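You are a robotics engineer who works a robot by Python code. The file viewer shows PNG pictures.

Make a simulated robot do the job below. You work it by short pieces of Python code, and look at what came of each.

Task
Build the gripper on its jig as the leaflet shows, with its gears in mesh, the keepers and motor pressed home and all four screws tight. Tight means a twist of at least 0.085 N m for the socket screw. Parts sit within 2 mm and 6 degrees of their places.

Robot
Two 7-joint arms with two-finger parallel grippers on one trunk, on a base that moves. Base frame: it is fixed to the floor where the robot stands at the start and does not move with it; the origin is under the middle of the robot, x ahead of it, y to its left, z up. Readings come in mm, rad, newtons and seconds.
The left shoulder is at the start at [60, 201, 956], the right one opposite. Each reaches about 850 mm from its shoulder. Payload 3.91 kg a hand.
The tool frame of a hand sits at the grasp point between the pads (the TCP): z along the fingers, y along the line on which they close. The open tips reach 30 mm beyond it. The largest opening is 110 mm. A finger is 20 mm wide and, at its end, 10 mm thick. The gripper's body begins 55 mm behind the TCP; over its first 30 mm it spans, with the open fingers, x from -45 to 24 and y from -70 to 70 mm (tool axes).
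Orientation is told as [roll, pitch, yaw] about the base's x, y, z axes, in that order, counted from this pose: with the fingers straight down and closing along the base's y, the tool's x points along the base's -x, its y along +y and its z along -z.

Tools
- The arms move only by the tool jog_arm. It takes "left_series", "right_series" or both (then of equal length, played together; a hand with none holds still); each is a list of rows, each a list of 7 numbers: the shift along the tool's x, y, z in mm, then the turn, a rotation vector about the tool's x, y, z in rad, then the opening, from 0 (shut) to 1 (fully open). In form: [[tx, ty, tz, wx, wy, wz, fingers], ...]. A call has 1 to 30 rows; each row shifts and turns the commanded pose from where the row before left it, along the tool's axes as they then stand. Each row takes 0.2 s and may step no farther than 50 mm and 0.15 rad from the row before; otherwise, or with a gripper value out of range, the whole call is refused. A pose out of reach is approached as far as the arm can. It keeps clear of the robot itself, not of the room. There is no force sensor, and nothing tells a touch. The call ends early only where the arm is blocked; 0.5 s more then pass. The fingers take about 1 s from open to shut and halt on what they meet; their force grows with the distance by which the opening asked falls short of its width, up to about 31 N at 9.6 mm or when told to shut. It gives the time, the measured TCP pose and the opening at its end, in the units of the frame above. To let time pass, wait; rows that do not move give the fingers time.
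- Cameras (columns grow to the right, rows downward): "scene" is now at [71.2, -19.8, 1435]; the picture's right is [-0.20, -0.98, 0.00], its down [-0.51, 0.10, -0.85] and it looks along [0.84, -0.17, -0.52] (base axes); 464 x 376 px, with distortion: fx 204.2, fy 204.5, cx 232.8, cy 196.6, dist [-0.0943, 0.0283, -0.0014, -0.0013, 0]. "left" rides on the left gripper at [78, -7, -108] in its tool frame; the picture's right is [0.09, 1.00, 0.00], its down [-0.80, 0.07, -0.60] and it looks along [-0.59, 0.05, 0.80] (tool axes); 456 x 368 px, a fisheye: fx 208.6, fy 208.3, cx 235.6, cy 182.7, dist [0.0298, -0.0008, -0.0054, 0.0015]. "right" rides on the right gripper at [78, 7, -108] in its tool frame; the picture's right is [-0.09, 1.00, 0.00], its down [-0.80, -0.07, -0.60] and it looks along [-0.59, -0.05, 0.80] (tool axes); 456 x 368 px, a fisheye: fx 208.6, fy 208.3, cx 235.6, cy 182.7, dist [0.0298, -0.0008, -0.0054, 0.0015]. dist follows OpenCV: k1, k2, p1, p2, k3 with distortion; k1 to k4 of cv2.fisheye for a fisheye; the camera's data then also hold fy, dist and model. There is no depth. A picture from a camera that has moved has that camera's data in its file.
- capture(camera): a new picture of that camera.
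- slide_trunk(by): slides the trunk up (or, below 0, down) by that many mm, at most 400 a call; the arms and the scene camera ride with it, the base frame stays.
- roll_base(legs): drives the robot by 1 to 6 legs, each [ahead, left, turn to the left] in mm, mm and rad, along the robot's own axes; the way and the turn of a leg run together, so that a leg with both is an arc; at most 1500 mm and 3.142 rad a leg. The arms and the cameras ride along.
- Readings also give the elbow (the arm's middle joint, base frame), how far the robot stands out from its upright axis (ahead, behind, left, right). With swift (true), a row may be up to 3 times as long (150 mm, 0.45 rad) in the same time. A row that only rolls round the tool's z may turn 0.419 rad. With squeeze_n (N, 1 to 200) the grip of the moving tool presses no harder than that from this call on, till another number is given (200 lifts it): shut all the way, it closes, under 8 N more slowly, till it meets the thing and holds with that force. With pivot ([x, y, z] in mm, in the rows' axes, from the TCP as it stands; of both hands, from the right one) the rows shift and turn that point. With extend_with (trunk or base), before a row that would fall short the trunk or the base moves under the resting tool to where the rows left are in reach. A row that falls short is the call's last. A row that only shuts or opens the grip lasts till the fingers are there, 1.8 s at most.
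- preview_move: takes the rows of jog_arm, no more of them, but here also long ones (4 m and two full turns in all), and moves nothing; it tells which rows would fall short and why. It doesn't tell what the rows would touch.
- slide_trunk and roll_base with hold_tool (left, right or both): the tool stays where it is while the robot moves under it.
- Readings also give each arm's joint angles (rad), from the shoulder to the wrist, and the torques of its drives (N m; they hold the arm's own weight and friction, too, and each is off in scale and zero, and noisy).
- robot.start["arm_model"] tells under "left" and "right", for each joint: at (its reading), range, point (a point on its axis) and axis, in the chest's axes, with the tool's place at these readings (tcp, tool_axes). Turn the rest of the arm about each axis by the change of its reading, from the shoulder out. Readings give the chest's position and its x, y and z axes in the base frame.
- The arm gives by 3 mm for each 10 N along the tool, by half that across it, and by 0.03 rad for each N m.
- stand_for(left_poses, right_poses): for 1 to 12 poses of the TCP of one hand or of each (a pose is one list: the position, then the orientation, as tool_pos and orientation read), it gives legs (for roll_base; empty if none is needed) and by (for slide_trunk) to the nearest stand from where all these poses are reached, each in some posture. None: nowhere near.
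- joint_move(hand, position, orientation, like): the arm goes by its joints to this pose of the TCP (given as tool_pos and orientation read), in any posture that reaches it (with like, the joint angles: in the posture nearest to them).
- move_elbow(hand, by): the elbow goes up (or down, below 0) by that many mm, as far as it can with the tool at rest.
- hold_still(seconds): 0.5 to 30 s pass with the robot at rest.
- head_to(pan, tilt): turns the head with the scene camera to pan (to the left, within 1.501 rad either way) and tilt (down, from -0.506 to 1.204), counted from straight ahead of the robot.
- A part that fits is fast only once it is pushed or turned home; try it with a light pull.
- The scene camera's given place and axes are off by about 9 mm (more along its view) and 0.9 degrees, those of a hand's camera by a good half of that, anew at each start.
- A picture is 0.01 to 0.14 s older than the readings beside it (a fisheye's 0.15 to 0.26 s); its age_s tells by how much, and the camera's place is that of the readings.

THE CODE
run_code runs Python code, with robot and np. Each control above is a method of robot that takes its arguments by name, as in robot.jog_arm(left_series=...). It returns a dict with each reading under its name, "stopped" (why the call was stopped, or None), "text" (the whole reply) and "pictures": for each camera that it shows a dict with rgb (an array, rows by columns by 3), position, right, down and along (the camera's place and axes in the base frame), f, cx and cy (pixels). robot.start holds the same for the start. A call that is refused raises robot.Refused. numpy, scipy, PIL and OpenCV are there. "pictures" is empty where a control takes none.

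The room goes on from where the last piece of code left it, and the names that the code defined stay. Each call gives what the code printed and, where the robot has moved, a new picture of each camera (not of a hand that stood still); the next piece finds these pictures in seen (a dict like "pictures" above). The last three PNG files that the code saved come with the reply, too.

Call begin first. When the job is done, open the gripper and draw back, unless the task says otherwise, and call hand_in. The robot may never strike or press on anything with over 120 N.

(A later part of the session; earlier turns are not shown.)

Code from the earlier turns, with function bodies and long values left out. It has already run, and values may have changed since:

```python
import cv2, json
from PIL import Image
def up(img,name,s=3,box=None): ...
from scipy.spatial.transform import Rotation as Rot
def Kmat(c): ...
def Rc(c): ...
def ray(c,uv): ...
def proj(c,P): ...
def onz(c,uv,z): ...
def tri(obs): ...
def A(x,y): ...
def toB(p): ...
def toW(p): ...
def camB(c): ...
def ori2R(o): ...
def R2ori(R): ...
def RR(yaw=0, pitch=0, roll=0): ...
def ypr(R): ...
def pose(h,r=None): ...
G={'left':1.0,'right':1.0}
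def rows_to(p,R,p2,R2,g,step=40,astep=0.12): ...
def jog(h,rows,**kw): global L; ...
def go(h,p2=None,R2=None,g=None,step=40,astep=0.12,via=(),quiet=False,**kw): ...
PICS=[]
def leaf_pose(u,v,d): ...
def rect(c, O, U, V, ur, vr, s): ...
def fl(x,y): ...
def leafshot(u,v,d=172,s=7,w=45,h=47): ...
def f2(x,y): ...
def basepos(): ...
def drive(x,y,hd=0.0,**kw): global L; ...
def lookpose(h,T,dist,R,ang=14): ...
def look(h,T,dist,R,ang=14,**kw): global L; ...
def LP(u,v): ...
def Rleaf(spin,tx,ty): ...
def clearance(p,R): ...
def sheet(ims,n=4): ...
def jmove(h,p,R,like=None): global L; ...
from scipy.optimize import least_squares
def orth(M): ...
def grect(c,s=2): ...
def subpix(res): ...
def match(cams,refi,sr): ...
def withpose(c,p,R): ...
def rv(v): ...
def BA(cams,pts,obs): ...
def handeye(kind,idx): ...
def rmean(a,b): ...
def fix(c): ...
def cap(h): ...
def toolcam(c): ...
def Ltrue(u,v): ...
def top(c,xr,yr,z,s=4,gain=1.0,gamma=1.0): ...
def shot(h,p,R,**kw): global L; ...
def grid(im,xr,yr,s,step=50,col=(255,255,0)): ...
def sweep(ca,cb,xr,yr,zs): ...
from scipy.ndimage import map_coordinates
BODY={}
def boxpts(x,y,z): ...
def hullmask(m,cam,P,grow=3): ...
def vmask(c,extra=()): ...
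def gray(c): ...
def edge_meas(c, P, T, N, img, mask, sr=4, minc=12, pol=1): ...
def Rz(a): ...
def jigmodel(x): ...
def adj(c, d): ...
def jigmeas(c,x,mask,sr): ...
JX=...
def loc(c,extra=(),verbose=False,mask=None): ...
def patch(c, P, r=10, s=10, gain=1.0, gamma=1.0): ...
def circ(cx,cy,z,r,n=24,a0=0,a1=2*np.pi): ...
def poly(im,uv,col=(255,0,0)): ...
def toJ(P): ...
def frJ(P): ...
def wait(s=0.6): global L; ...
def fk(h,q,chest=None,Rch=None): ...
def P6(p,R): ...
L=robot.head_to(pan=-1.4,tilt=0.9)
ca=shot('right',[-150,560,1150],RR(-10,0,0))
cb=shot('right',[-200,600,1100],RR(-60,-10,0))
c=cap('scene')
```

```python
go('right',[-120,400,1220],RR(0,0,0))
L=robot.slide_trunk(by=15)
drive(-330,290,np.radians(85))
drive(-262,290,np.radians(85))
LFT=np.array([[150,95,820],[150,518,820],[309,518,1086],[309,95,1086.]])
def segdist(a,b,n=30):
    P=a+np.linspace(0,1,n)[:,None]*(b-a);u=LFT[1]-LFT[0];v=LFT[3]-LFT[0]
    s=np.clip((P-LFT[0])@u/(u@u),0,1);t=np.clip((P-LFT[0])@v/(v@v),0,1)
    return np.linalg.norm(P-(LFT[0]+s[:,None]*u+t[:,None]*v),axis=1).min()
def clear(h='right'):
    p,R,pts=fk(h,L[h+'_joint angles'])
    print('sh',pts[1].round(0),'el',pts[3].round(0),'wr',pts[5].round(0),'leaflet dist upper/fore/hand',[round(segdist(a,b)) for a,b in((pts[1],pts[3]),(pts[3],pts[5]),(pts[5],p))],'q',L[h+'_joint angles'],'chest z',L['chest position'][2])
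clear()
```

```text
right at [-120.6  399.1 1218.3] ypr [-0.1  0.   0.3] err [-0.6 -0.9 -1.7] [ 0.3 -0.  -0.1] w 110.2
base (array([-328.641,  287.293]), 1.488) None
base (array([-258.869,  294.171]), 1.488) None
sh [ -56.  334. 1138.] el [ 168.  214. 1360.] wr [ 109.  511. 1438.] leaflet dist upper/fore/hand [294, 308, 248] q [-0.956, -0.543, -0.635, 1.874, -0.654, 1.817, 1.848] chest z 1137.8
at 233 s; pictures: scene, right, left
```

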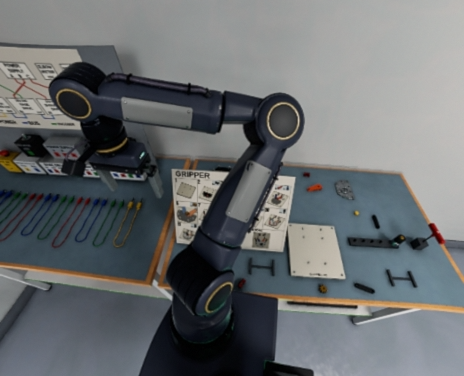

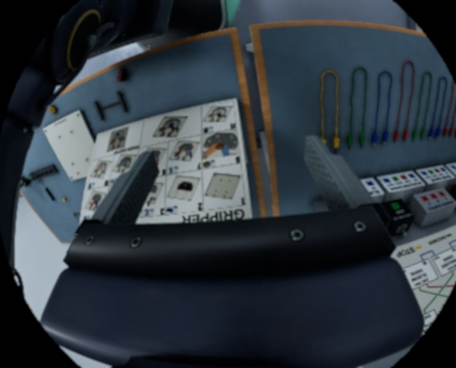

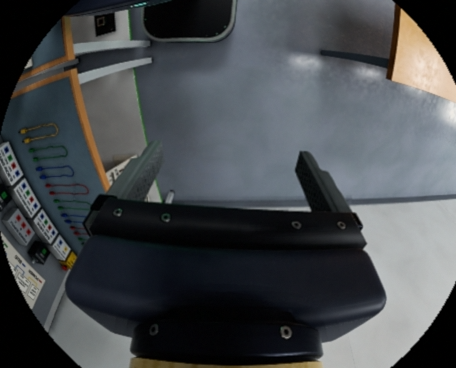

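```python
jmove('right',[300,340,1230],RR(0,0,0),[1.45,0.0,0,1.2,0,1.55,0]);clear()
c=shot('right',[470,370,1170],RR(0,0,0));clear()
up(c['rgb'][::-1,::-1][140:],'a.png',3)
```

```text
jm [ 300.9  338.9 1230.6] [-0.3  0.2 -0.1] [1.344, -0.208, -0.061, 1.552, -0.072, 1.456, 0.08] None
sh [ -56.  334. 1138.] el [  -8.  314. 1472.] wr [ 301.  338. 1435.] leaflet dist upper/fore/hand [340, 349, 144] q [1.344, -0.208, -0.061, 1.552, -0.072, 1.456, 0.08] chest z 1137.5
sh [ -56.  334. 1138.] el [ 160.  339. 1399.] wr [ 469.  371. 1376.] leaflet dist upper/fore/hand [314, 301, 181] q [1.368, 0.344, -0.012, 0.956, -0.065, 1.499, 0.096] chest z 1138.1
at 239 s; pictures: scene, right, a.png
```

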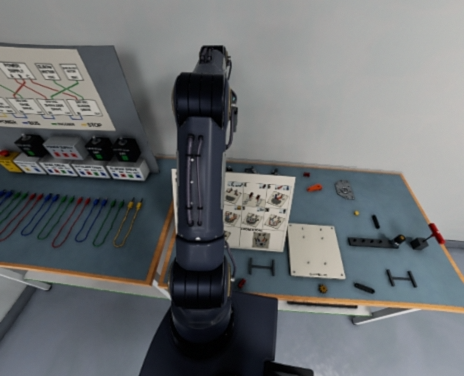

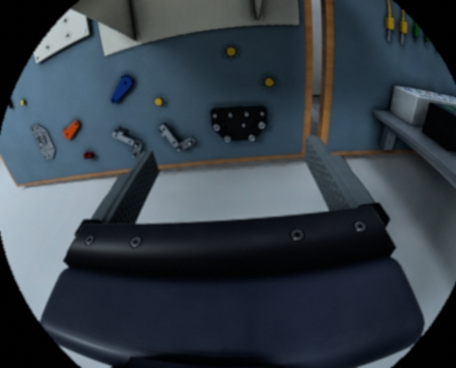

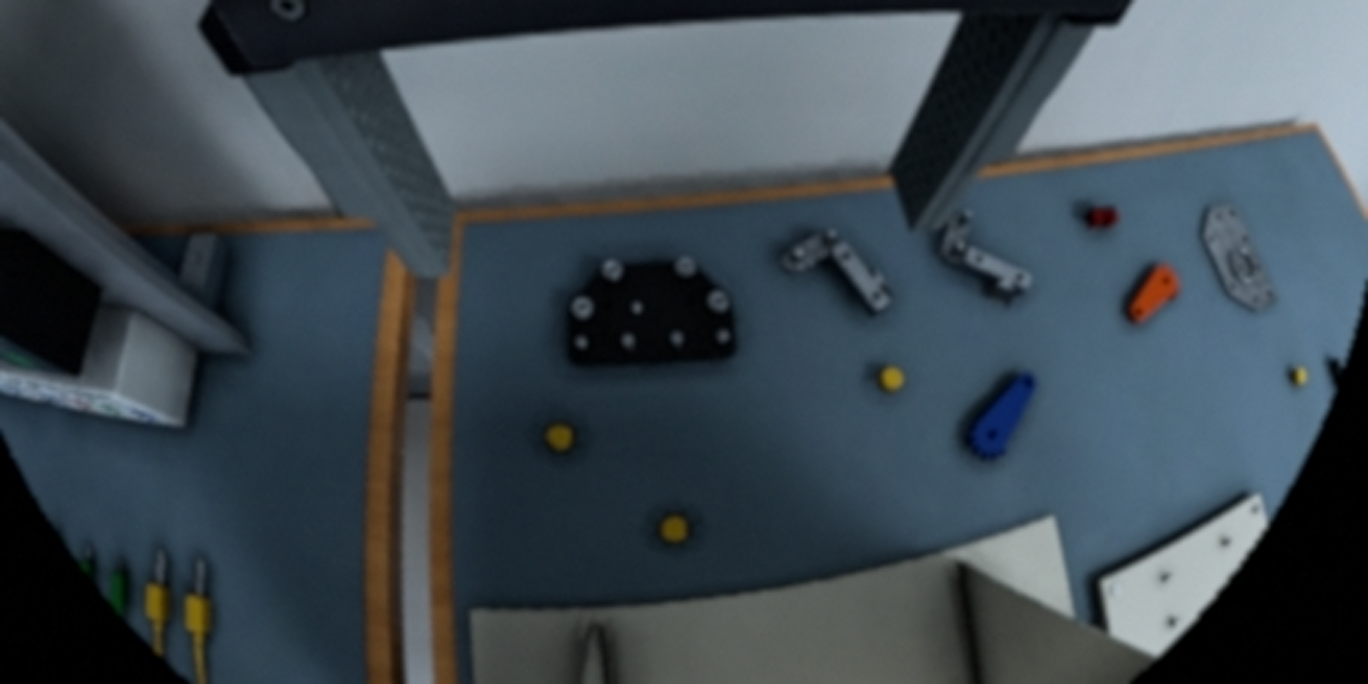

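```python
BP=[]
go('right',[530,380,1040],RR(0,0,0));clear()
BP.append(shot('right',[555,380,920],RR(0,-8,0)));clear()
BP.append(shot('right',[555,380,900],RR(88,0,0)));clear()
BP.append(shot('right',[555,430,900],RR(88,0,0)));clear()
xr,yr=(505,630),(300,450)
Image.fromarray(sheet([grid(top(c,xr,yr,825,4,3,0.7),xr,yr,4,10) for c in BP],3)).save('a.png')
```

```text
right at [ 532.2  382.6 1041.6] ypr [ 0.2 -0.2  0.3] err [2.2 2.6 1.6] [ 0.3 -0.2  0.2] w 110.2
sh [ -56.  334. 1138.] el [ 229.  350. 1319.] wr [ 531.  378. 1245.] leaflet dist upper/fore/hand [239, 207, 223] q [1.379, 0.66, -0.028, 0.805, -0.038, 1.326, 0.087] chest z 1138.1
sh [ -56.  334. 1138.] el [ 254.  355. 1272.] wr [ 526.  378. 1120.] leaflet dist upper/fore/hand [193, 136, 219] q [1.382, 0.817, -0.049, 0.915, -0.037, 0.929, 0.096] chest z 1138.1
sh [ -56.  335. 1137.] el [ 270.  327. 1224.] wr [ 554.  376. 1104.] leaflet dist upper/fore/hand [144, 112, 245] q [1.499, 0.958, 0.257, 0.684, -0.293, 1.176, -1.363] chest z 1136.8
sh [ -56.  335. 1137.] el [ 271.  355. 1219.] wr [ 553.  427. 1107.] leaflet dist upper/fore/hand [139, 110, 244] q [1.401, 0.977, 0.236, 0.644, -0.309, 1.196, -1.286] chest z 1136.8
at 248 s; pictures: scene, right, a.png
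```

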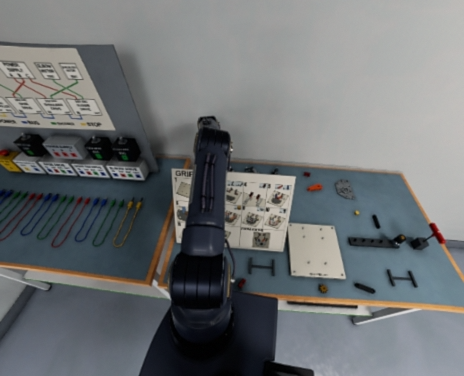

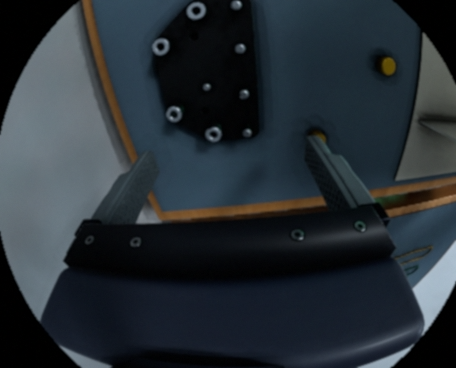

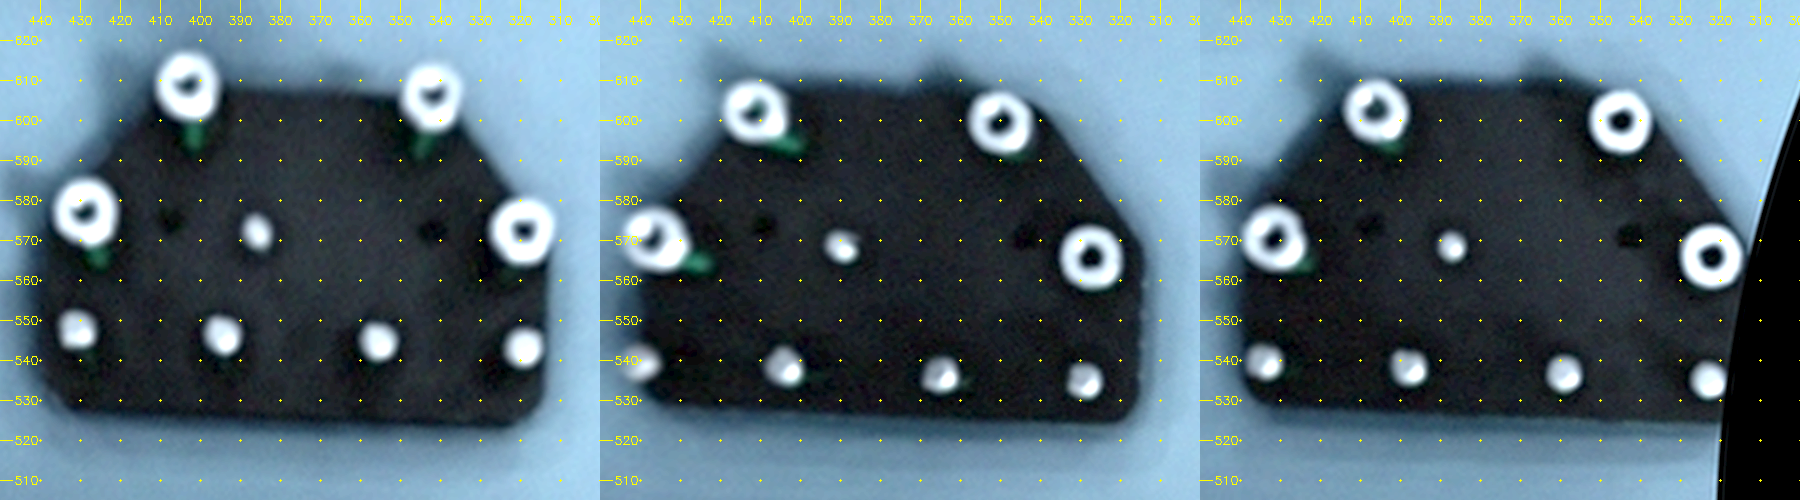

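```python
def blob(c,P,r,pol=1,img=None,it=3,frac=0.35):
    # centroid of a bright (pol=1) or dark blob near 3D point P, radius r mm
    img=gray(c) if img is None else img
    uv=proj(c,P)[0];rp=r*208/np.linalg.norm(np.array(P)-c['position'])
    o=np.arange(-rp-1,rp+1.01,0.25);X,Y=np.meshgrid(o,o);rr=np.hypot(X,Y)
    for k in range(it):
        v=map_coordinates(img,[uv[1]+Y,uv[0]+X],order=3,mode='nearest')*pol
        bg=np.median(v[(rr>rp)&(rr<rp+1)]);pk=v[rr<rp].max()
        w=np.clip(v-bg-frac*(pk-bg),0,None)*(rr<rp)
        if w.sum()==0: return uv,0
        uv=uv+np.array([(w*X).sum(),(w*Y).sum()])/w.sum()
    return uv,pk-bg
def miniBA(cams,obs,P0,sig=0.25):
    n=len(cams)
    def f(x):
        cc=[adj(c,x[6*i:6*i+6]) for i,c in enumerate(cams)];P=x[6*n:].reshape(-1,3)
        return np.r_[np.concatenate([proj(cc[i],P[j])[0]-uv for i,j,uv in obs])/sig,x[:6*n]/0.5]
    s=least_squares(f,np.r_[np.zeros(6*n),np.ravel(P0)],loss='soft_l1')
    print('BA res px',(np.median(abs(s.fun[:-6*n]))*sig).round(3),(np.max(abs(s.fun[:-6*n]))*sig).round(2))
    return [adj(c,s.x[6*i:6*i+6]) for i,c in enumerate(cams)],s.x[6*n:].reshape(-1,3)
def TP(i,x,y): # pixel of the last sheet to a pixel in view i
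    return proj(BP[i],[630-y/4,450-(x-600*i)/4,825])[0]
cl_=[[(187,86),(756,112),(1375,110)],[(432,96),(1000,122),(1620,121)],[(86,212),(655,238),(1274,237)],[(523,231),(1091,257),(1711,256)],[(78,331),(642,363),(1264,362)],[(223,335),(784,367),(1409,367)],[(379,341),(941,374),(1564,374)],[(525,347),(1084,381),(1709,380)],[(257,232),(841,247),(1452,247)],[(173,220),(763,225),(1371,226)],[(431,230),(1024,236),(1631,235)]]
P0=np.array([tri([(BP[i],TP(i,*k[i])) for i in range(3)])[0] for k in cl_])
obs=[(i,j,TP(i,*k[i])) for j,k in enumerate(cl_) for i in range(3)]
BPc,P1=miniBA(BP,obs,P0)
print(P1.round(1))
o=(P1[9]+P1[10])/2;v=P1[4]-P1[7];a=np.arctan2(v[1],v[0])+np.pi/2
print(np.degrees(a),((P1-[o[0],o[1],0])@Rz(a)).round(1))
```

```text
BA res px 0.065 0.57
[[597.  402.3 840. ]
 [594.4 346.3 840.5]
 [568.1 425.4 840.1]
 [563.6 325.5 840.5]
 [539.5 426.6 842.7]
 [538.4 393.9 843.6]
 [536.9 358.9 843.6]
 [535.4 326.6 844.5]
 [566.9 385.8 833.6]
 [572.7 406.3 829.2]
 [570.5 343.1 828.7]]
177.65104319295455 [[-24.3 -28.6 840. ]
 [-24.   27.5 840.5]
 [  5.6 -50.5 840.1]
 [  6.   49.5 840.5]
 [ 34.2 -50.5 842.7]
 [ 33.9 -17.8 843.6]
 [ 34.   17.2 843.6]
 [ 34.2  49.5 844.5]
 [  5.1 -10.9 833.6]
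 [  0.2 -31.7 829.2]
 [ -0.2  31.7 828.7]]
at 248 s; pictures: none, as the robot has not moved
```

```python
def edge_at(c,P0,P1,N,n=15,sr=6,img=None,pol=0,mask=None,minc=4):
    P=np.linspace(P0,P1,n);T=np.tile((P[-1]-P[0])/np.linalg.norm(P[-1]-P[0]),(n,1))
    return edge_meas(c,P,T,np.tile(N,(n,1)).astype(float),gray(c) if img is None else img,vmask(c) if mask is None else mask,sr,minc,pol)
for z in (815,817,819,821):
    out=[]
    for c in BPc:
        img=c['rgb'][...,0].astype(np.float32)-c['rgb'][...,2]
        I,E,n,C=edge_at(c,[657,300,819],[657,400,819],[1,0,0],img=img,pol=-1,sr=8)
        out.append((len(I),np.median(onz(c,E,z)[:,0]).round(2) if len(I) else None))
    print(z,out)
print([c['position'].round(0) for c in BPc])
BPO=np.array([o[0],o[1],0])+Rz(a)@[0,-0.5,0];BPa=a
ims=[]
for c in BPc:
    im=rect(c,BPO+[0,0,826],Rz(a)@[0,-1,0],Rz(a)@[1,0,0],(-72,72),(-45,55),4.2)
    im=np.ascontiguousarray((np.clip(im/255.*2,0,1)**0.6*255).astype(np.uint8))
    for X in range(-40,51,5):
        for Y in range(-70,71,10): cv2.circle(im,(int(round((72-Y)*4.2)),int(round((55-X)*4.2))),0 if (X or Y) else 2,(255,255,0),-1)
    ims.append(im)
Image.fromarray(sheet(ims,3)).save('a.png')
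```

```text
815 [(15, np.float64(662.6)), (13, np.float64(661.17)), (15, np.float64(661.33))]
817 [(15, np.float64(660.63)), (13, np.float64(659.87)), (15, np.float64(660.03))]
819 [(15, np.float64(658.66)), (13, np.float64(658.57)), (15, np.float64(658.73))]
821 [(15, np.float64(656.69)), (13, np.float64(657.27)), (15, np.float64(657.43))]
[array([ 470.,  393., 1011.]), array([ 540.,  307., 1001.]), array([ 539.,  358., 1003.])]
at 248 s; pictures: a.png
```

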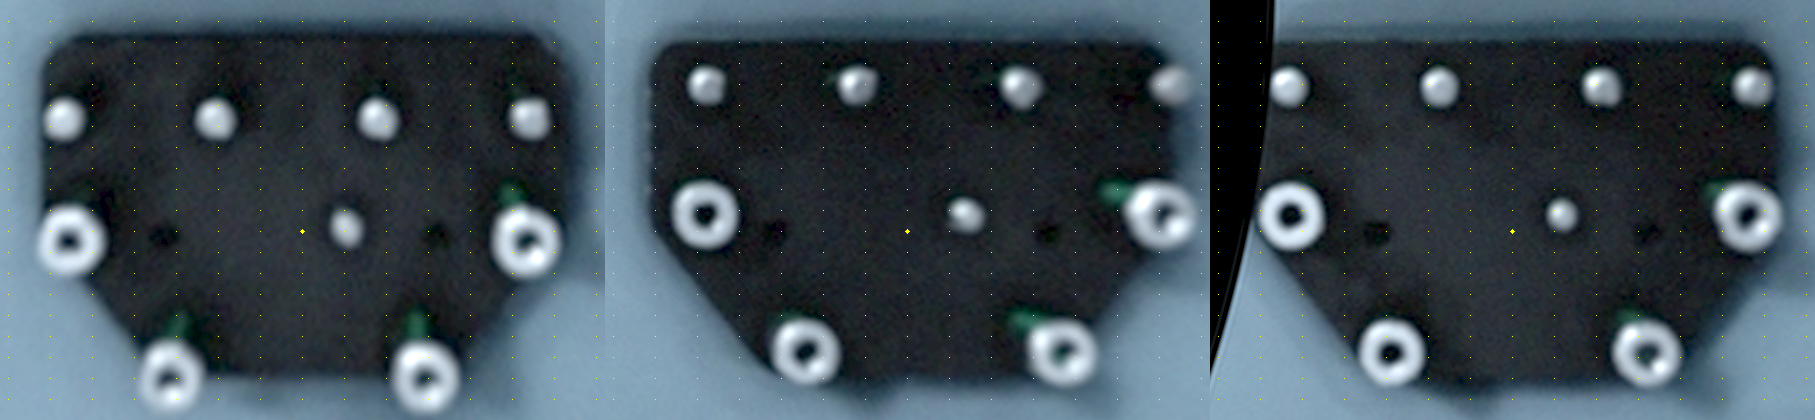

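```python
ZT=819.1
BPM=np.array([[-24.15,-28,21.2],[-24.15,28,21.2],[5.8,-50,21.2],[5.8,50,21.2],[34,-50,24.5],[34,-17.5,24.5],[34,17.5,24.5],[34,50,24.5],[5.1,-10.4,14.5]])
def ringc(c,P,r_in=3.5):
    return blob(c,P,r_in,-1,frac=0.3)
def bp_meas(c,t,R,mask=None):
    m=vmask(c) if mask is None else mask
    W=BPM@R.T+t;obs=[]
    for j,P in enumerate(W):
        uv=proj(c,P)[0].round().astype(int)
        if not(8<uv[0]<448 and 8<uv[1]<360) or m[uv[1]-6:uv[1]+7,uv[0]-6:uv[0]+7].min()==0: continue
        if j<4:
            uv,k=blob(c,P,9,1,frac=0.3);Q=c['position']+ray(c,uv)[0]*np.linalg.norm(P-c['position']);uv,k=ringc(c,Q)
        else: uv,k=blob(c,P,6,1)
        if k>15: obs.append((j,uv))
    return obs
def fitpts(c,M,obs,t,R,sig=(5,5,0.5,0.003,0.003,0.1),ps=0.3):
    J=[j for j,_ in obs];U=np.array([u for _,u in obs]);sig=np.array(sig)
    f=lambda x:np.r_[(proj(c,M[J]@(rv(x[3:])@R).T+t+x[:3])-U).ravel()/ps,x/sig]
    s=least_squares(f,np.zeros(6),loss='soft_l1',x_scale=sig)
    return t+s.x[:3],rv(s.x[3:])@R,(s.fun[:-6]*ps).reshape(-1,2)
def yawof(R): return np.degrees(np.arctan2(R[1,0],R[0,0]))
def mv(h,c,p2,R2=None,g=None,step=20,astep=0.1,**kw):
    # relative move from the pose known in picture c
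    if g is not None: G[h]=g
    return jog(h,rows_to(c['tp'],c['tR'],np.array(p2,float),c['tR'] if R2 is None else R2,G[h],step,astep),**kw)
def dz(h,d,step=5,**kw):
    R=pose(h)[1];n=max(1,int(np.ceil(abs(d)/step)))
    return jog(h,[[*(R.T@np.array([0,0,d/n])).tolist(),0,0,0,G[h]]]*n,**kw)
def grip(h,w,**kw):
    G[h]=float(np.clip(w/110,0,1));jog(h,[[0,0,0,0,0,0,G[h]]],**kw);wait(0.6);print('width',L[h+'_width'])
def snap(h='right',t=0.7): wait(t);return cap(h)
bt=BPO+[0,0,ZT];bR=Rz(BPa)
gp=bt+bR@[5.2,0,0];gR=RR(np.degrees(BPa)-90)
go('right',gp+[0,0,62],gR,g=102/110);c=snap();clear()
o_=bp_meas(c,bt,bR);bt,bR,r=fitpts(c,BPM,o_,bt,bR);print(bt,yawof(bR),[j for j,_ in o_],r.round(2).tolist(),c['tp'])
```

```text
right at [566.2 374.9 881. ] ypr [87.7  0.1  0.1] err [-0.2 -0.5 -0.1] [-0.1  0.1  0.1] w 102.1
sh [ -56.  335. 1137.] el [ 277.  331. 1197.] wr [ 565.  373. 1087.] leaflet dist upper/fore/hand [116, 93, 256] q [1.489, 1.04, 0.244, 0.564, -0.288, 1.208, -1.386] chest z 1136.8
[570.875 374.633 819.948] 177.6737340606371 [0, 1, 2, 3, 4, 5, 6, 7, 8] [[0.08, -0.78], [-0.03, -0.95], [0.32, -0.75], [0.04, -1.16], [0.2, 0.2], [0.02, 0.51], [-0.64, 1.02], [-1.32, 0.73], [0.19, 0.05]] [566.126 374.6   881.539]
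at 250 s; pictures: scene, right
```

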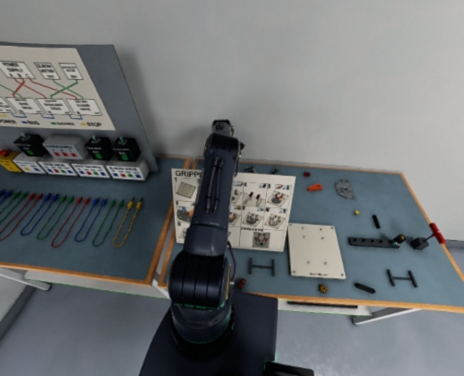

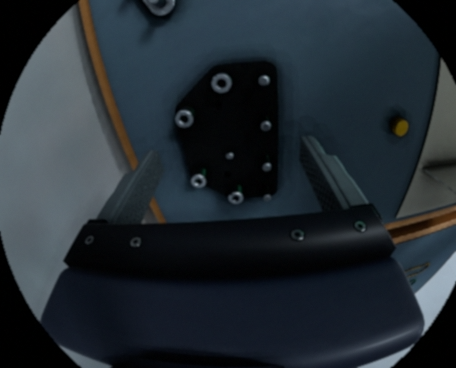

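```python
gp=bt+bR@[5.2,0,0];gp[2]=(bt[2]+ZT)/2+31.6
mv('right',c,gp,RR(yawof(bR)-90),step=8);clear()
c=snap();print(c['tp'])
grip('right',0)
c0=snap()
dz('right',25);c=snap()
up(np.hstack([c0['rgb'][:230,100:380],c['rgb'][:230,100:380]]),'a.png',3);print(L['right_width'],c['tp'])
```

```text
sh [ -56.  335. 1137.] el [ 280.  333. 1177.] wr [ 564.  373. 1056.] leaflet dist upper/fore/hand [96, 72, 257] q [1.485, 1.101, 0.237, 0.539, -0.29, 1.173, -1.388] chest z 1136.8
[565.249 374.436 851.236]
width 79.7
79.7 [564.576 375.317 874.701]
at 256 s; pictures: scene, right, a.png
```

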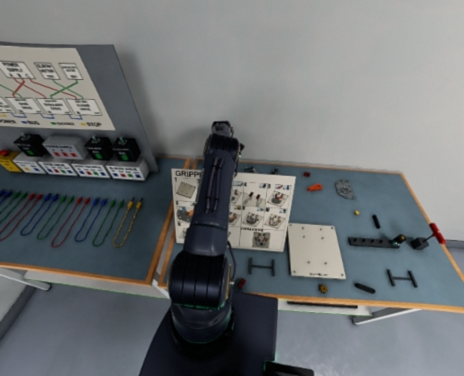

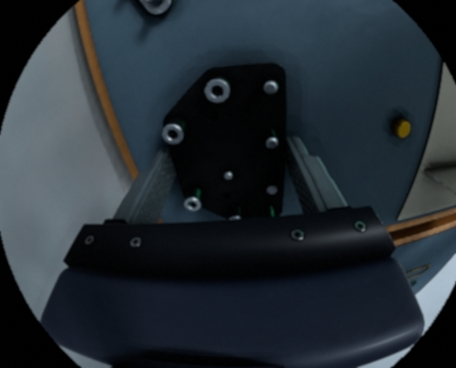

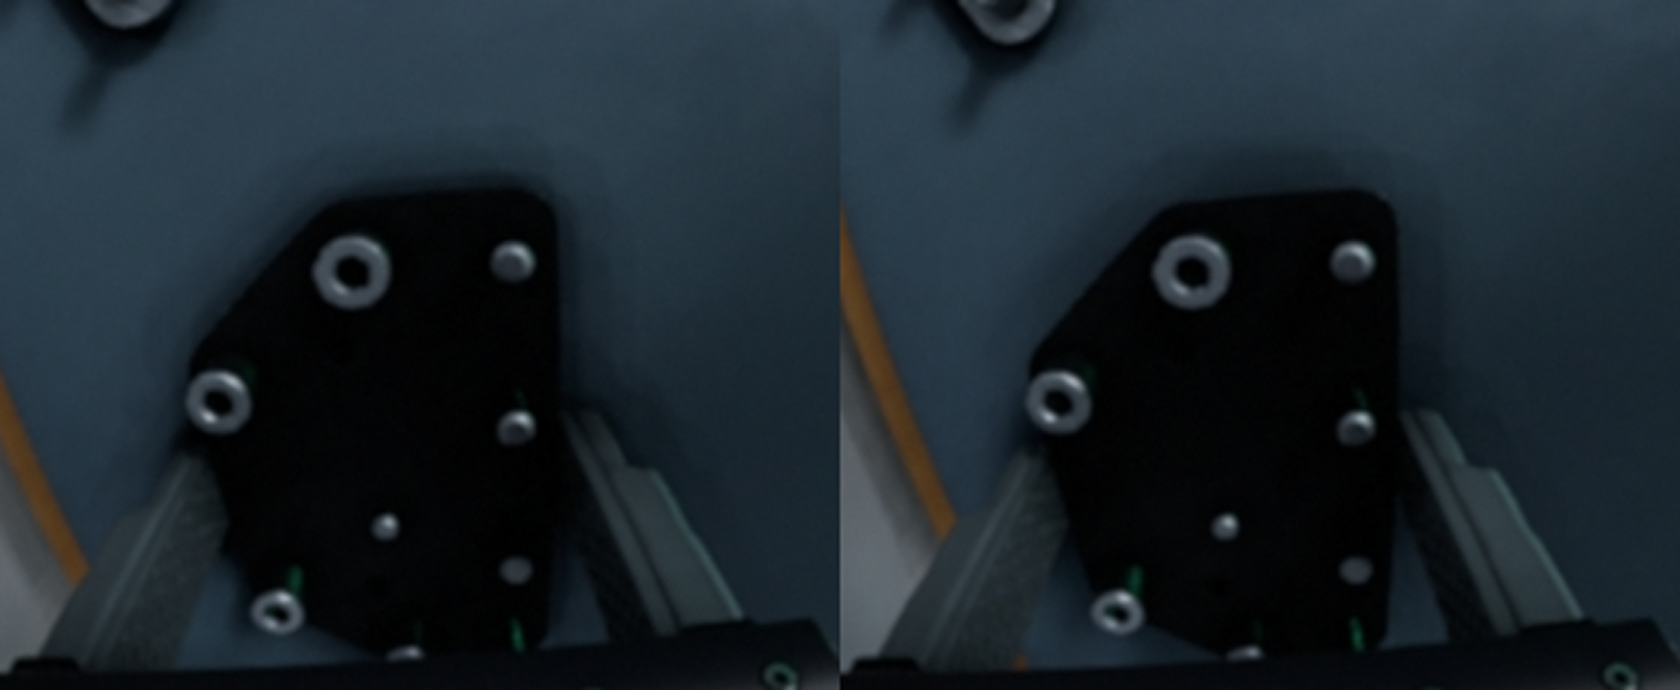

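```python
go('right',[490,350,1190],RR(87.7),via=[([555,375,960],None)],step=25);clear()
go('right',[340,340,1200],RR(0),step=25,astep=0.1);clear()
drive(-460,-70,np.radians(85));print(pose('right')[0])
go('right',[125,-30,1000],RR(-90),step=25,astep=0.1);clear()
```

```text
right at [ 490.8  349.6 1191.5] ypr [87.7 -0.3  0.1] err [ 0.8 -0.4  1.5] [0.3 0.1 0. ] w 79.7
sh [ -56.  335. 1139.] el [ 181.  313. 1379.] wr [ 490.  346. 1397.] leaflet dist upper/fore/hand [297, 300, 210] q [1.588, 0.429, 0.305, 0.756, -0.201, 1.627, -1.422] chest z 1138.9
right at [ 340.9  339.8 1198.4] ypr [-0.2 -0.1 -0.2] err [ 0.9 -0.2 -1.6] [-0.2 -0.1 -0.2] w 79.7
sh [ -56.  335. 1138.] el [  34.  328. 1464.] wr [ 339.  339. 1403.] leaflet dist upper/fore/hand [340, 318, 116] q [1.58, -0.082, 0.127, 1.501, -0.037, 1.372, 0.042] chest z 1138.0
base (array([-463.086,  -71.234]), 1.482) None
[ 138.419  -30.403 1199.1  ]
right at [123.9 -29.6 999.3] ypr [-89.8   0.2  -0.3] err [-1.1  0.4 -0.7] [0.2 0.3 0.2] w 79.7
sh [-257.  -33. 1138.] el [ -88.  -45. 1431.] wr [ 126.  -32. 1204.] leaflet dist upper/fore/hand [529, 252, 169] q [1.504, 0.173, 0.045, 1.864, -0.061, 0.759, 1.621] chest z 1138.4
at 270 s; pictures: scene, right, left
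```

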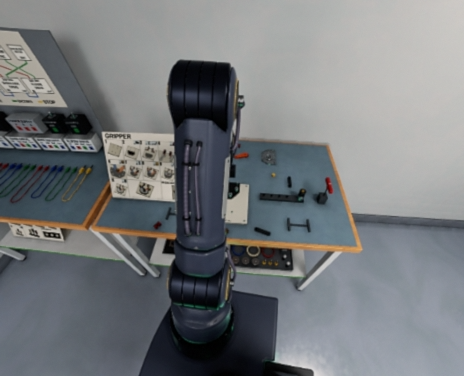

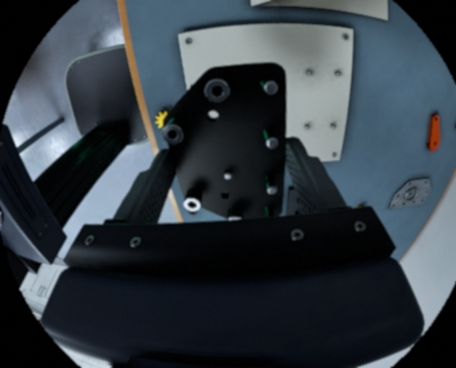

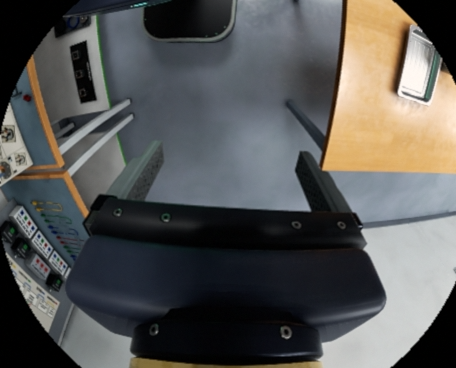

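```python
c=shot('right',[125,-30,885],RR(-90));tc=toolcam(c)
# initial in-hand pose
ht=RR(87.67).T@(bt-gp);hR=RR(87.67).T@bR
o_=bp_meas(toolcam(c0|{'name':'right'}),ht,hR,BODY['right'])
ht,hR,r=fitpts(toolcam(c0),BPM,o_,ht,hR,sig=(2,2,0.5,0.005,0.005,0.03));print(ht,Rot.from_matrix(hR.T@RR(-90).T).as_rotvec(),[j for j,_ in o_],r.round(2).tolist())
def inplane(c,t,R,xr,yr,z,s,gain=1,gamma=1,step=5):
    im=rect(c,t+R@[0,0,z],R@[0,-1,0],R@[1,0,0],(-yr[1],-yr[0]),xr,s)
    im=np.ascontiguousarray((np.clip(im/255.*gain,0,1)**gamma*255).astype(np.uint8))
    return grid(im,xr,yr,s,step) if step else im
Image.fromarray(inplane(tc,ht,hR,(-50,60),(-75,75),8,8,1.6,0.5,10)).save('a.png')
```

```text
[ 0.555 -4.884 30.649] [ 0.001 -0.007 -0.   ] [0, 1, 3, 5, 6, 7, 8] [[0.02, -0.22], [-0.19, -0.29], [0.15, -0.96], [1.38, -0.75], [-0.27, 2.56], [-0.53, 1.85], [0.35, 1.31]]
at 271 s; pictures: scene, right, a.png
```

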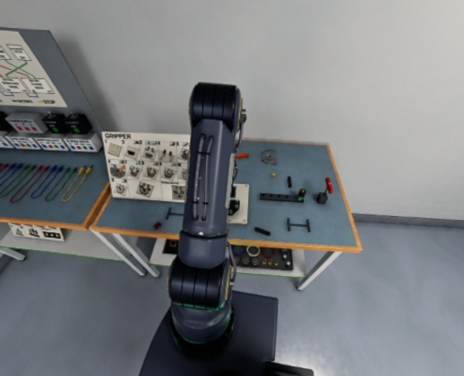

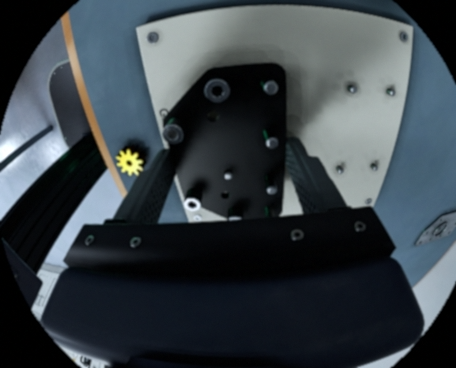

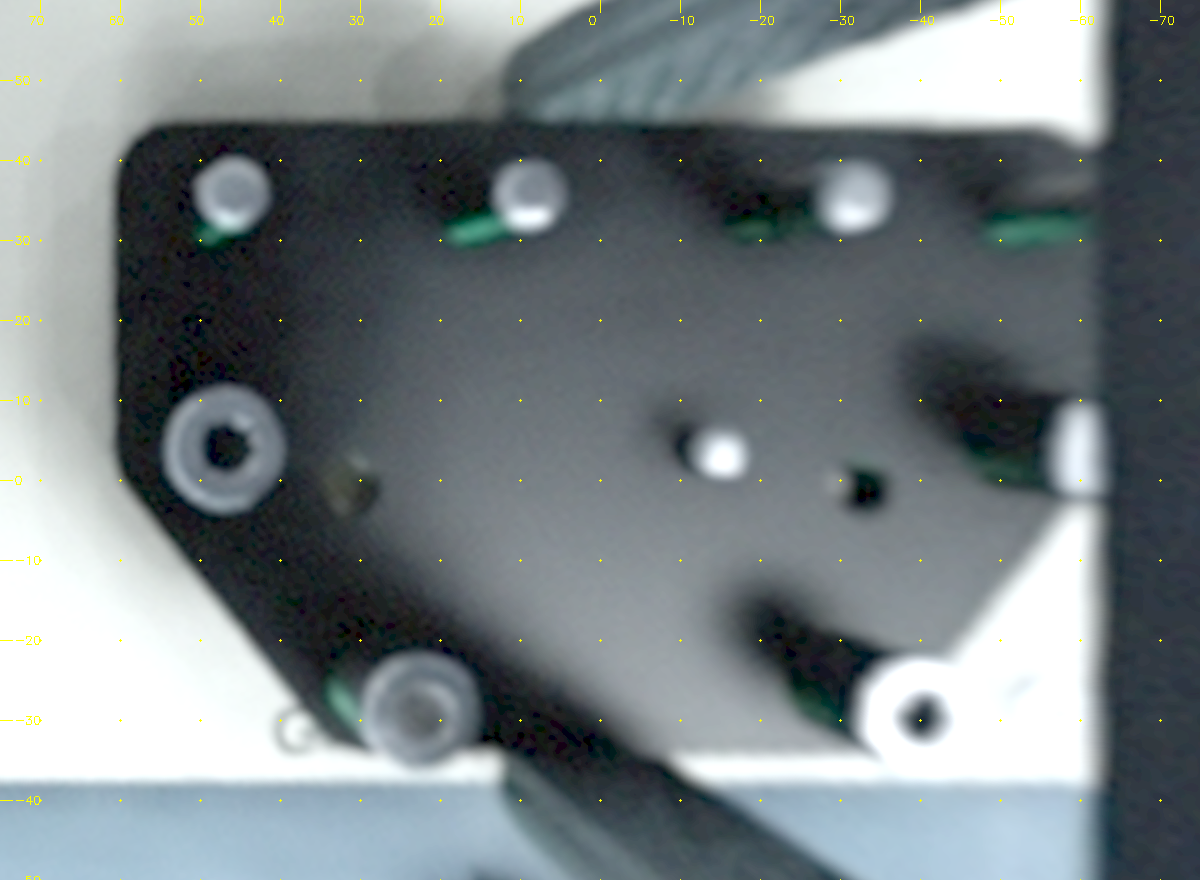

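```python
cu=shot('right',[135,-30,980],RR(-90));tcu=toolcam(cu)
def onplane(c,uv,t,R,z):
    d=ray(c,uv)@R;p=(c['position']-t)@R
    return p+d*((z-p[2])/d[:,2])[:,None]
uv,k=blob(tcu,ht+hR@[0,32,4],5,1);print(uv,k,[onplane(tcu,uv,ht,hR,z).round(2) for z in(3,4,5)])
for cc in(tc,tcu):
    uv,k=blob(cc,ht+hR@[-1,-33,8],4,-1);print(uv,k,[onplane(cc,uv,ht,hR,z).round(2) for z in(6,7,8)])
def line(cc,a,b,N,z,t,R,pol=-1,n=12,sr=4,img=None,mask=None):
    I,E,nn,C=edge_at(cc,t+R@[*a,z],t+R@[*b,z],R@np.array([*N,0.]),n=n,sr=sr,pol=pol,mask=BODY['right'] if mask is None else mask,img=img)
    return onplane(cc,E,t,R,z)[:,:2]
for cc in(tc,tcu):
    print('front',line(cc,(44.5,50),(44.5,-50),(1,0),8,ht,hR).round(2).tolist())
    print('side',line(cc,(38,60),(5,60),(0,1),8,ht,hR,n=5).round(2).tolist())
    print('rear',line(cc,(-34,-12),(-34,-26),(-1,0),8,ht,hR,n=3).round(2).tolist())
print((tc['position']-ht)@hR)
Image.fromarray(inplane(tcu,ht,hR,(-40,50),(-65,65),8,6,1.3,0.6,10)).save('a.png')
```

```text
[213.074 113.86 ] 177.40189 [array([[-0.81, 30.88,  3.  ]]), array([[-0.67, 31.19,  4.  ]]), array([[-0.54, 31.5 ,  5.  ]])]
[224.683 195.358] 39.670574 [array([[ -1.52, -34.97,   6.  ]]), array([[ -1.38, -34.14,   7.  ]]), array([[ -1.23, -33.3 ,   8.  ]])]
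[224.735 195.262] 39.197178 [array([[ -1.47, -34.88,   6.  ]]), array([[ -1.32, -34.04,   7.  ]]), array([[ -1.18, -33.21,   8.  ]])]
front [[45.02, 50.0], [45.06, 40.89], [45.14, 31.79], [45.1, 22.69], [45.28, 13.57], [45.24, 4.47], [45.17, -4.63], [45.06, -13.72], [44.74, -22.76], [44.79, -31.87], [44.62, -40.93], [44.53, -50.01]]
side [[38.01, 60.77], [29.76, 60.96], [21.51, 61.0], [13.25, 60.79], [5.0, 60.94]]
rear [[-34.44, -12.1], [-34.54, -19.13], [-34.43, -26.12]]
front [[44.9, 50.0], [44.85, 40.9], [44.97, 31.8], [44.93, 22.7], [44.68, 13.62], [45.1, 4.48], [45.41, -4.66], [44.73, -13.67], [44.75, -22.77], [44.87, -31.88], [44.54, -40.92], [44.66, -50.03]]
side [[38.01, 60.81], [29.76, 61.04], [21.51, 61.13], [13.26, 61.07], [5.01, 61.14]]
rear [[-34.52, -12.12], [-34.93, -19.23]]
[ 16.564  71.068 132.868]
at 273 s; pictures: scene, right, a.png
```

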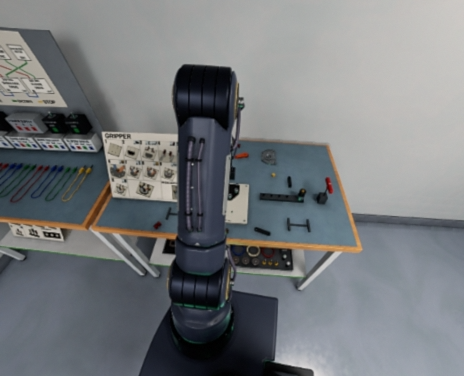

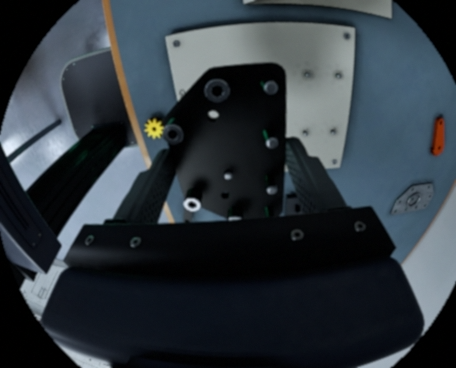

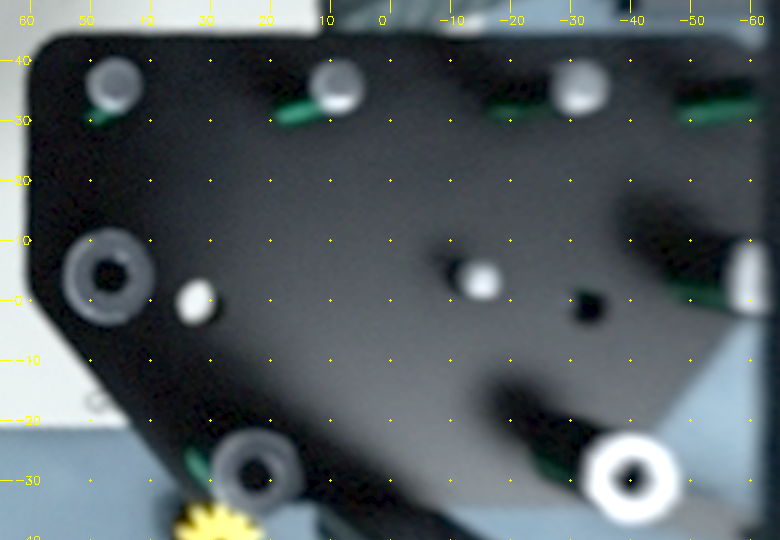

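```python
ht=ht+hR@[-0.88,-0.8,0];hR=hR@Rz(-0.005)
def hull_tool(Ps,ht,hR): return [np.array(P,float)@hR.T+ht for P in Ps]
BPH=[np.array([[x,y,z] for x,y in[(46,62),(46,-62),(0,62),(0,-62),(-34,34),(-34,-34)] for z in(0,8)]+[[-23,s*35,22] for s in(1,-1)]+[[-31,s*28,22] for s in(1,-1)])]
def partpose(e,ht,hR): return e['tp']+e['tR']@ht,e['tR']@hR
def servo(Tt,TR,ht,hR,hulls,tol=0.3,n=6,h='right',ztol=0.7,step=10,locf=None):
    ex=hull_tool(hulls,ht,hR)
    for i in range(n+1):
        c=snap(h);e=loc(c,ex) if locf is None else locf(c,ex)
        t,R=partpose(e,ht,hR);er=t-Tt;ea=np.degrees(Rot.from_matrix(R@TR.T).as_rotvec())
        print(' err',er.round(2),'deg',ea.round(2),'sd',e['sd'][:3].round(2))
        if (np.hypot(*er[:2])<tol and abs(er[2])<ztol and abs(ea).max()<0.3) or i==n: return e
        R2=TR@hR.T;mv(h,e,Tt-R2@ht,R2,step=step)
def report(ht,hR,hulls,h='right'):
    c=snap(h);e=loc(c,hull_tool(hulls,ht,hR));t,R=partpose(e,ht,hR)
    print('part in jig',toJ(t).round(2),'rot',np.degrees(Rot.from_matrix(Rz(JX[3]).T@R).as_rotvec()).round(2),'w',L[h+'_width']);return e
RJ=Rz(JX[3])
go('right',[125,-30,885],RR(-90))
e=servo(frJ([-60.2,0,10]),RJ,ht,hR,BPH)
```

```text
right at [126.2 -28.4 884.3] ypr [-90.   -0.2   0.1] err [ 1.2  1.6 -0.7] [-0.2 -0.1 -0. ] w 79.7
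 err [-1.    0.79 13.16] deg [-0.28  0.37 -0.45] sd [0.24 0.1  0.18]
 err [ 0.39 -1.42  0.32] deg [0.24 0.56 0.09] sd [0.34 0.09 0.26]
 err [ 0.27 -0.08 -0.26] deg [-0.21 -0.34  0.09] sd [0.31 0.08 0.25]
 err [-0.59  0.35  0.41] deg [-0.05 -0.01 -0.27] sd [0.26 0.08 0.2 ]
 err [-0.19  0.07 -0.24] deg [-0.06  0.14  0.23] sd [0.34 0.08 0.27]
at 280 s; pictures: scene, right
```

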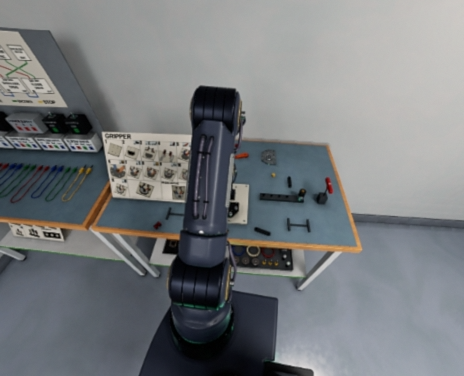

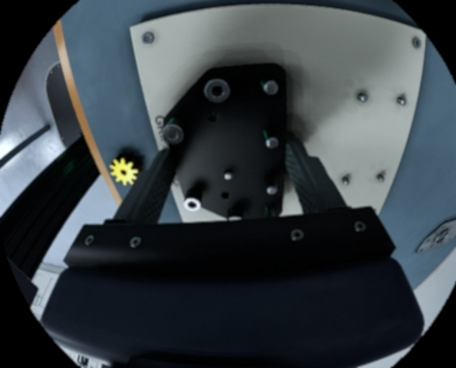

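```python
ref=PICS[-1]
def slip(ca,cb,box):
    x0,y0,x1,y1=box
    a=gray(ca)[y0:y1,x0:x1];b=gray(cb)[y0-6:y1+6,x0-6:x1+6]
    r=subpix(cv2.matchTemplate(b,a,cv2.TM_CCOEFF_NORMED))
    return None if r is None else np.round([r[0]-6,r[1]-6,r[2]],2)
for d in(-4.5,-2.5,-2.3):
    dz('right',d,step=1.5);e=report(ht,hR,BPH);print(slip(ref,e,(205,78,231,104)),slip(ref,e,(182,194,204,214)),L['right_joint torques'])
```

```text
part in jig [-59.08   0.1    6.63] rot [ 0.44 -0.13  0.04] w 79.7
[0.05 0.01 1.  ] [ 0.01 -0.02  1.  ] [0.53, -9.13, -0.34, -1.17, -0.18, 0.43, -0.07]
part in jig [-59.21   0.15   3.01] rot [ 0.15 -0.15 -0.04] w 79.7
[ 0.04 -0.01  1.  ] [ 0.   -0.02  1.  ] [0.14, -9.6, 0.37, -0.97, -0.08, 0.53, -0.09]
part in jig [-59.25   0.14   1.32] rot [ 0.2  -0.08 -0.06] w 79.7
[ 0.03 -0.03  0.99] [ 0.   -0.03  1.  ] [0.49, -9.26, -0.85, -0.94, -0.29, 0.52, -0.08]
at 284 s; pictures: scene, right
```

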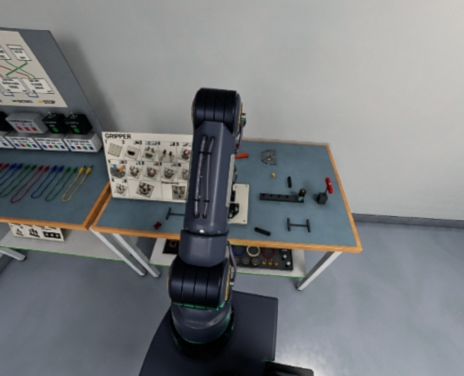

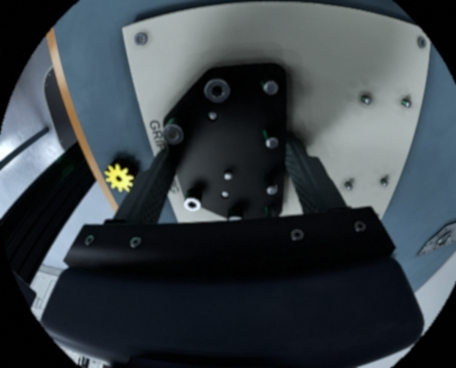

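```python
dz('right',-1.2);e=report(ht,hR,BPH)
grip('right',92);dz('right',40,step=10);G['right']=1
PV=[]
for T,d,R in [((130,-30,845),175,RR(-90,0,0)),((135,-30,845),175,RR(-45,0,0)),((140,-30,845),175,RR(0,0,0)),((130,-30,845),200,RR(0,-30,0)),((130,-30,845),175,RR(80,0,0)),((130,-30,845),200,RR(80,-30,0)),((165,-30,845),200,RR(0,12,0))]:
    look('right',T,d,R);PV.append(cap('right'));print(PV[-1]['tp'].round(0),L['right_joint angles'])
def occl(c,Ws): return [(np.array(W)-c['tp'])@c['tR'] for W in Ws]
OCC=[frJ(BPH[0]+[-60,0,0])]
PV=[loc(c,occl(c,OCC),True) for c in PV]
Image.fromarray(sheet([inplane(c,JX[:3],RJ,(-105,-5),(-72,72),21,3.2,1.5,0.6,10) for c in PV],4)).save('a.png')
```

```text
part in jig [-59.21   0.09   1.24] rot [ 0.15  0.05 -0.04] w 79.7
width 91.8
[116. -60. 911.] [1.635, 0.382, 0.098, 1.911, -0.087, 0.503, 1.566]
[147. -59. 915.] [1.784, 0.436, 0.304, 1.794, -0.253, 0.592, 0.929]
[170. -43. 912.] [1.861, 0.506, 0.482, 1.709, -0.433, 0.663, 0.309]
[103. -42. 935.] [1.021, 0.295, -0.562, 2.327, -0.421, -0.354, 0.447]
[147.  -4. 912.] [0.846, 0.534, -0.742, 1.794, -2.609, -0.639, 1.398]
[138. -57. 937.] [1.47, 0.466, -0.44, 1.822, -2.098, -0.977, 0.623]
[207. -41. 931.] [0.911, 0.81, -1.038, 1.363, -2.41, -1.206, 2.66]
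loc n 112 res 0.039 d [-0.71 -0.11  0.5  -0.15 -0.06  0.02] sd [0.14 0.17 0.14]
loc n 113 res 0.044 d [-0.4   0.01 -0.43  0.24  0.36  0.07] sd [0.12 0.14 0.08]
loc n 103 res 0.04 d [-0.63  0.03 -0.76 -0.13  0.53  0.07] sd [0.12 0.17 0.08]
loc n 161 res 0.069 d [-0.45 -0.75  0.15  0.96  0.38 -0.14] sd [0.06 0.23 0.07]
loc n 123 res 0.049 d [ 0.36  0.38  0.66  0.4   1.07 -0.07] sd [0.16 0.15 0.1 ]
loc n 145 res 0.046 d [-0.21  0.33  0.01 -0.51  0.68  0.5 ] sd [0.16 0.1  0.12]
loc n 152 res 0.049 d [-0.11 -0.72  0.32 -0.26  0.05 -0.08] sd [0.14 0.16 0.06]
at 305 s; pictures: scene, right, a.png
```

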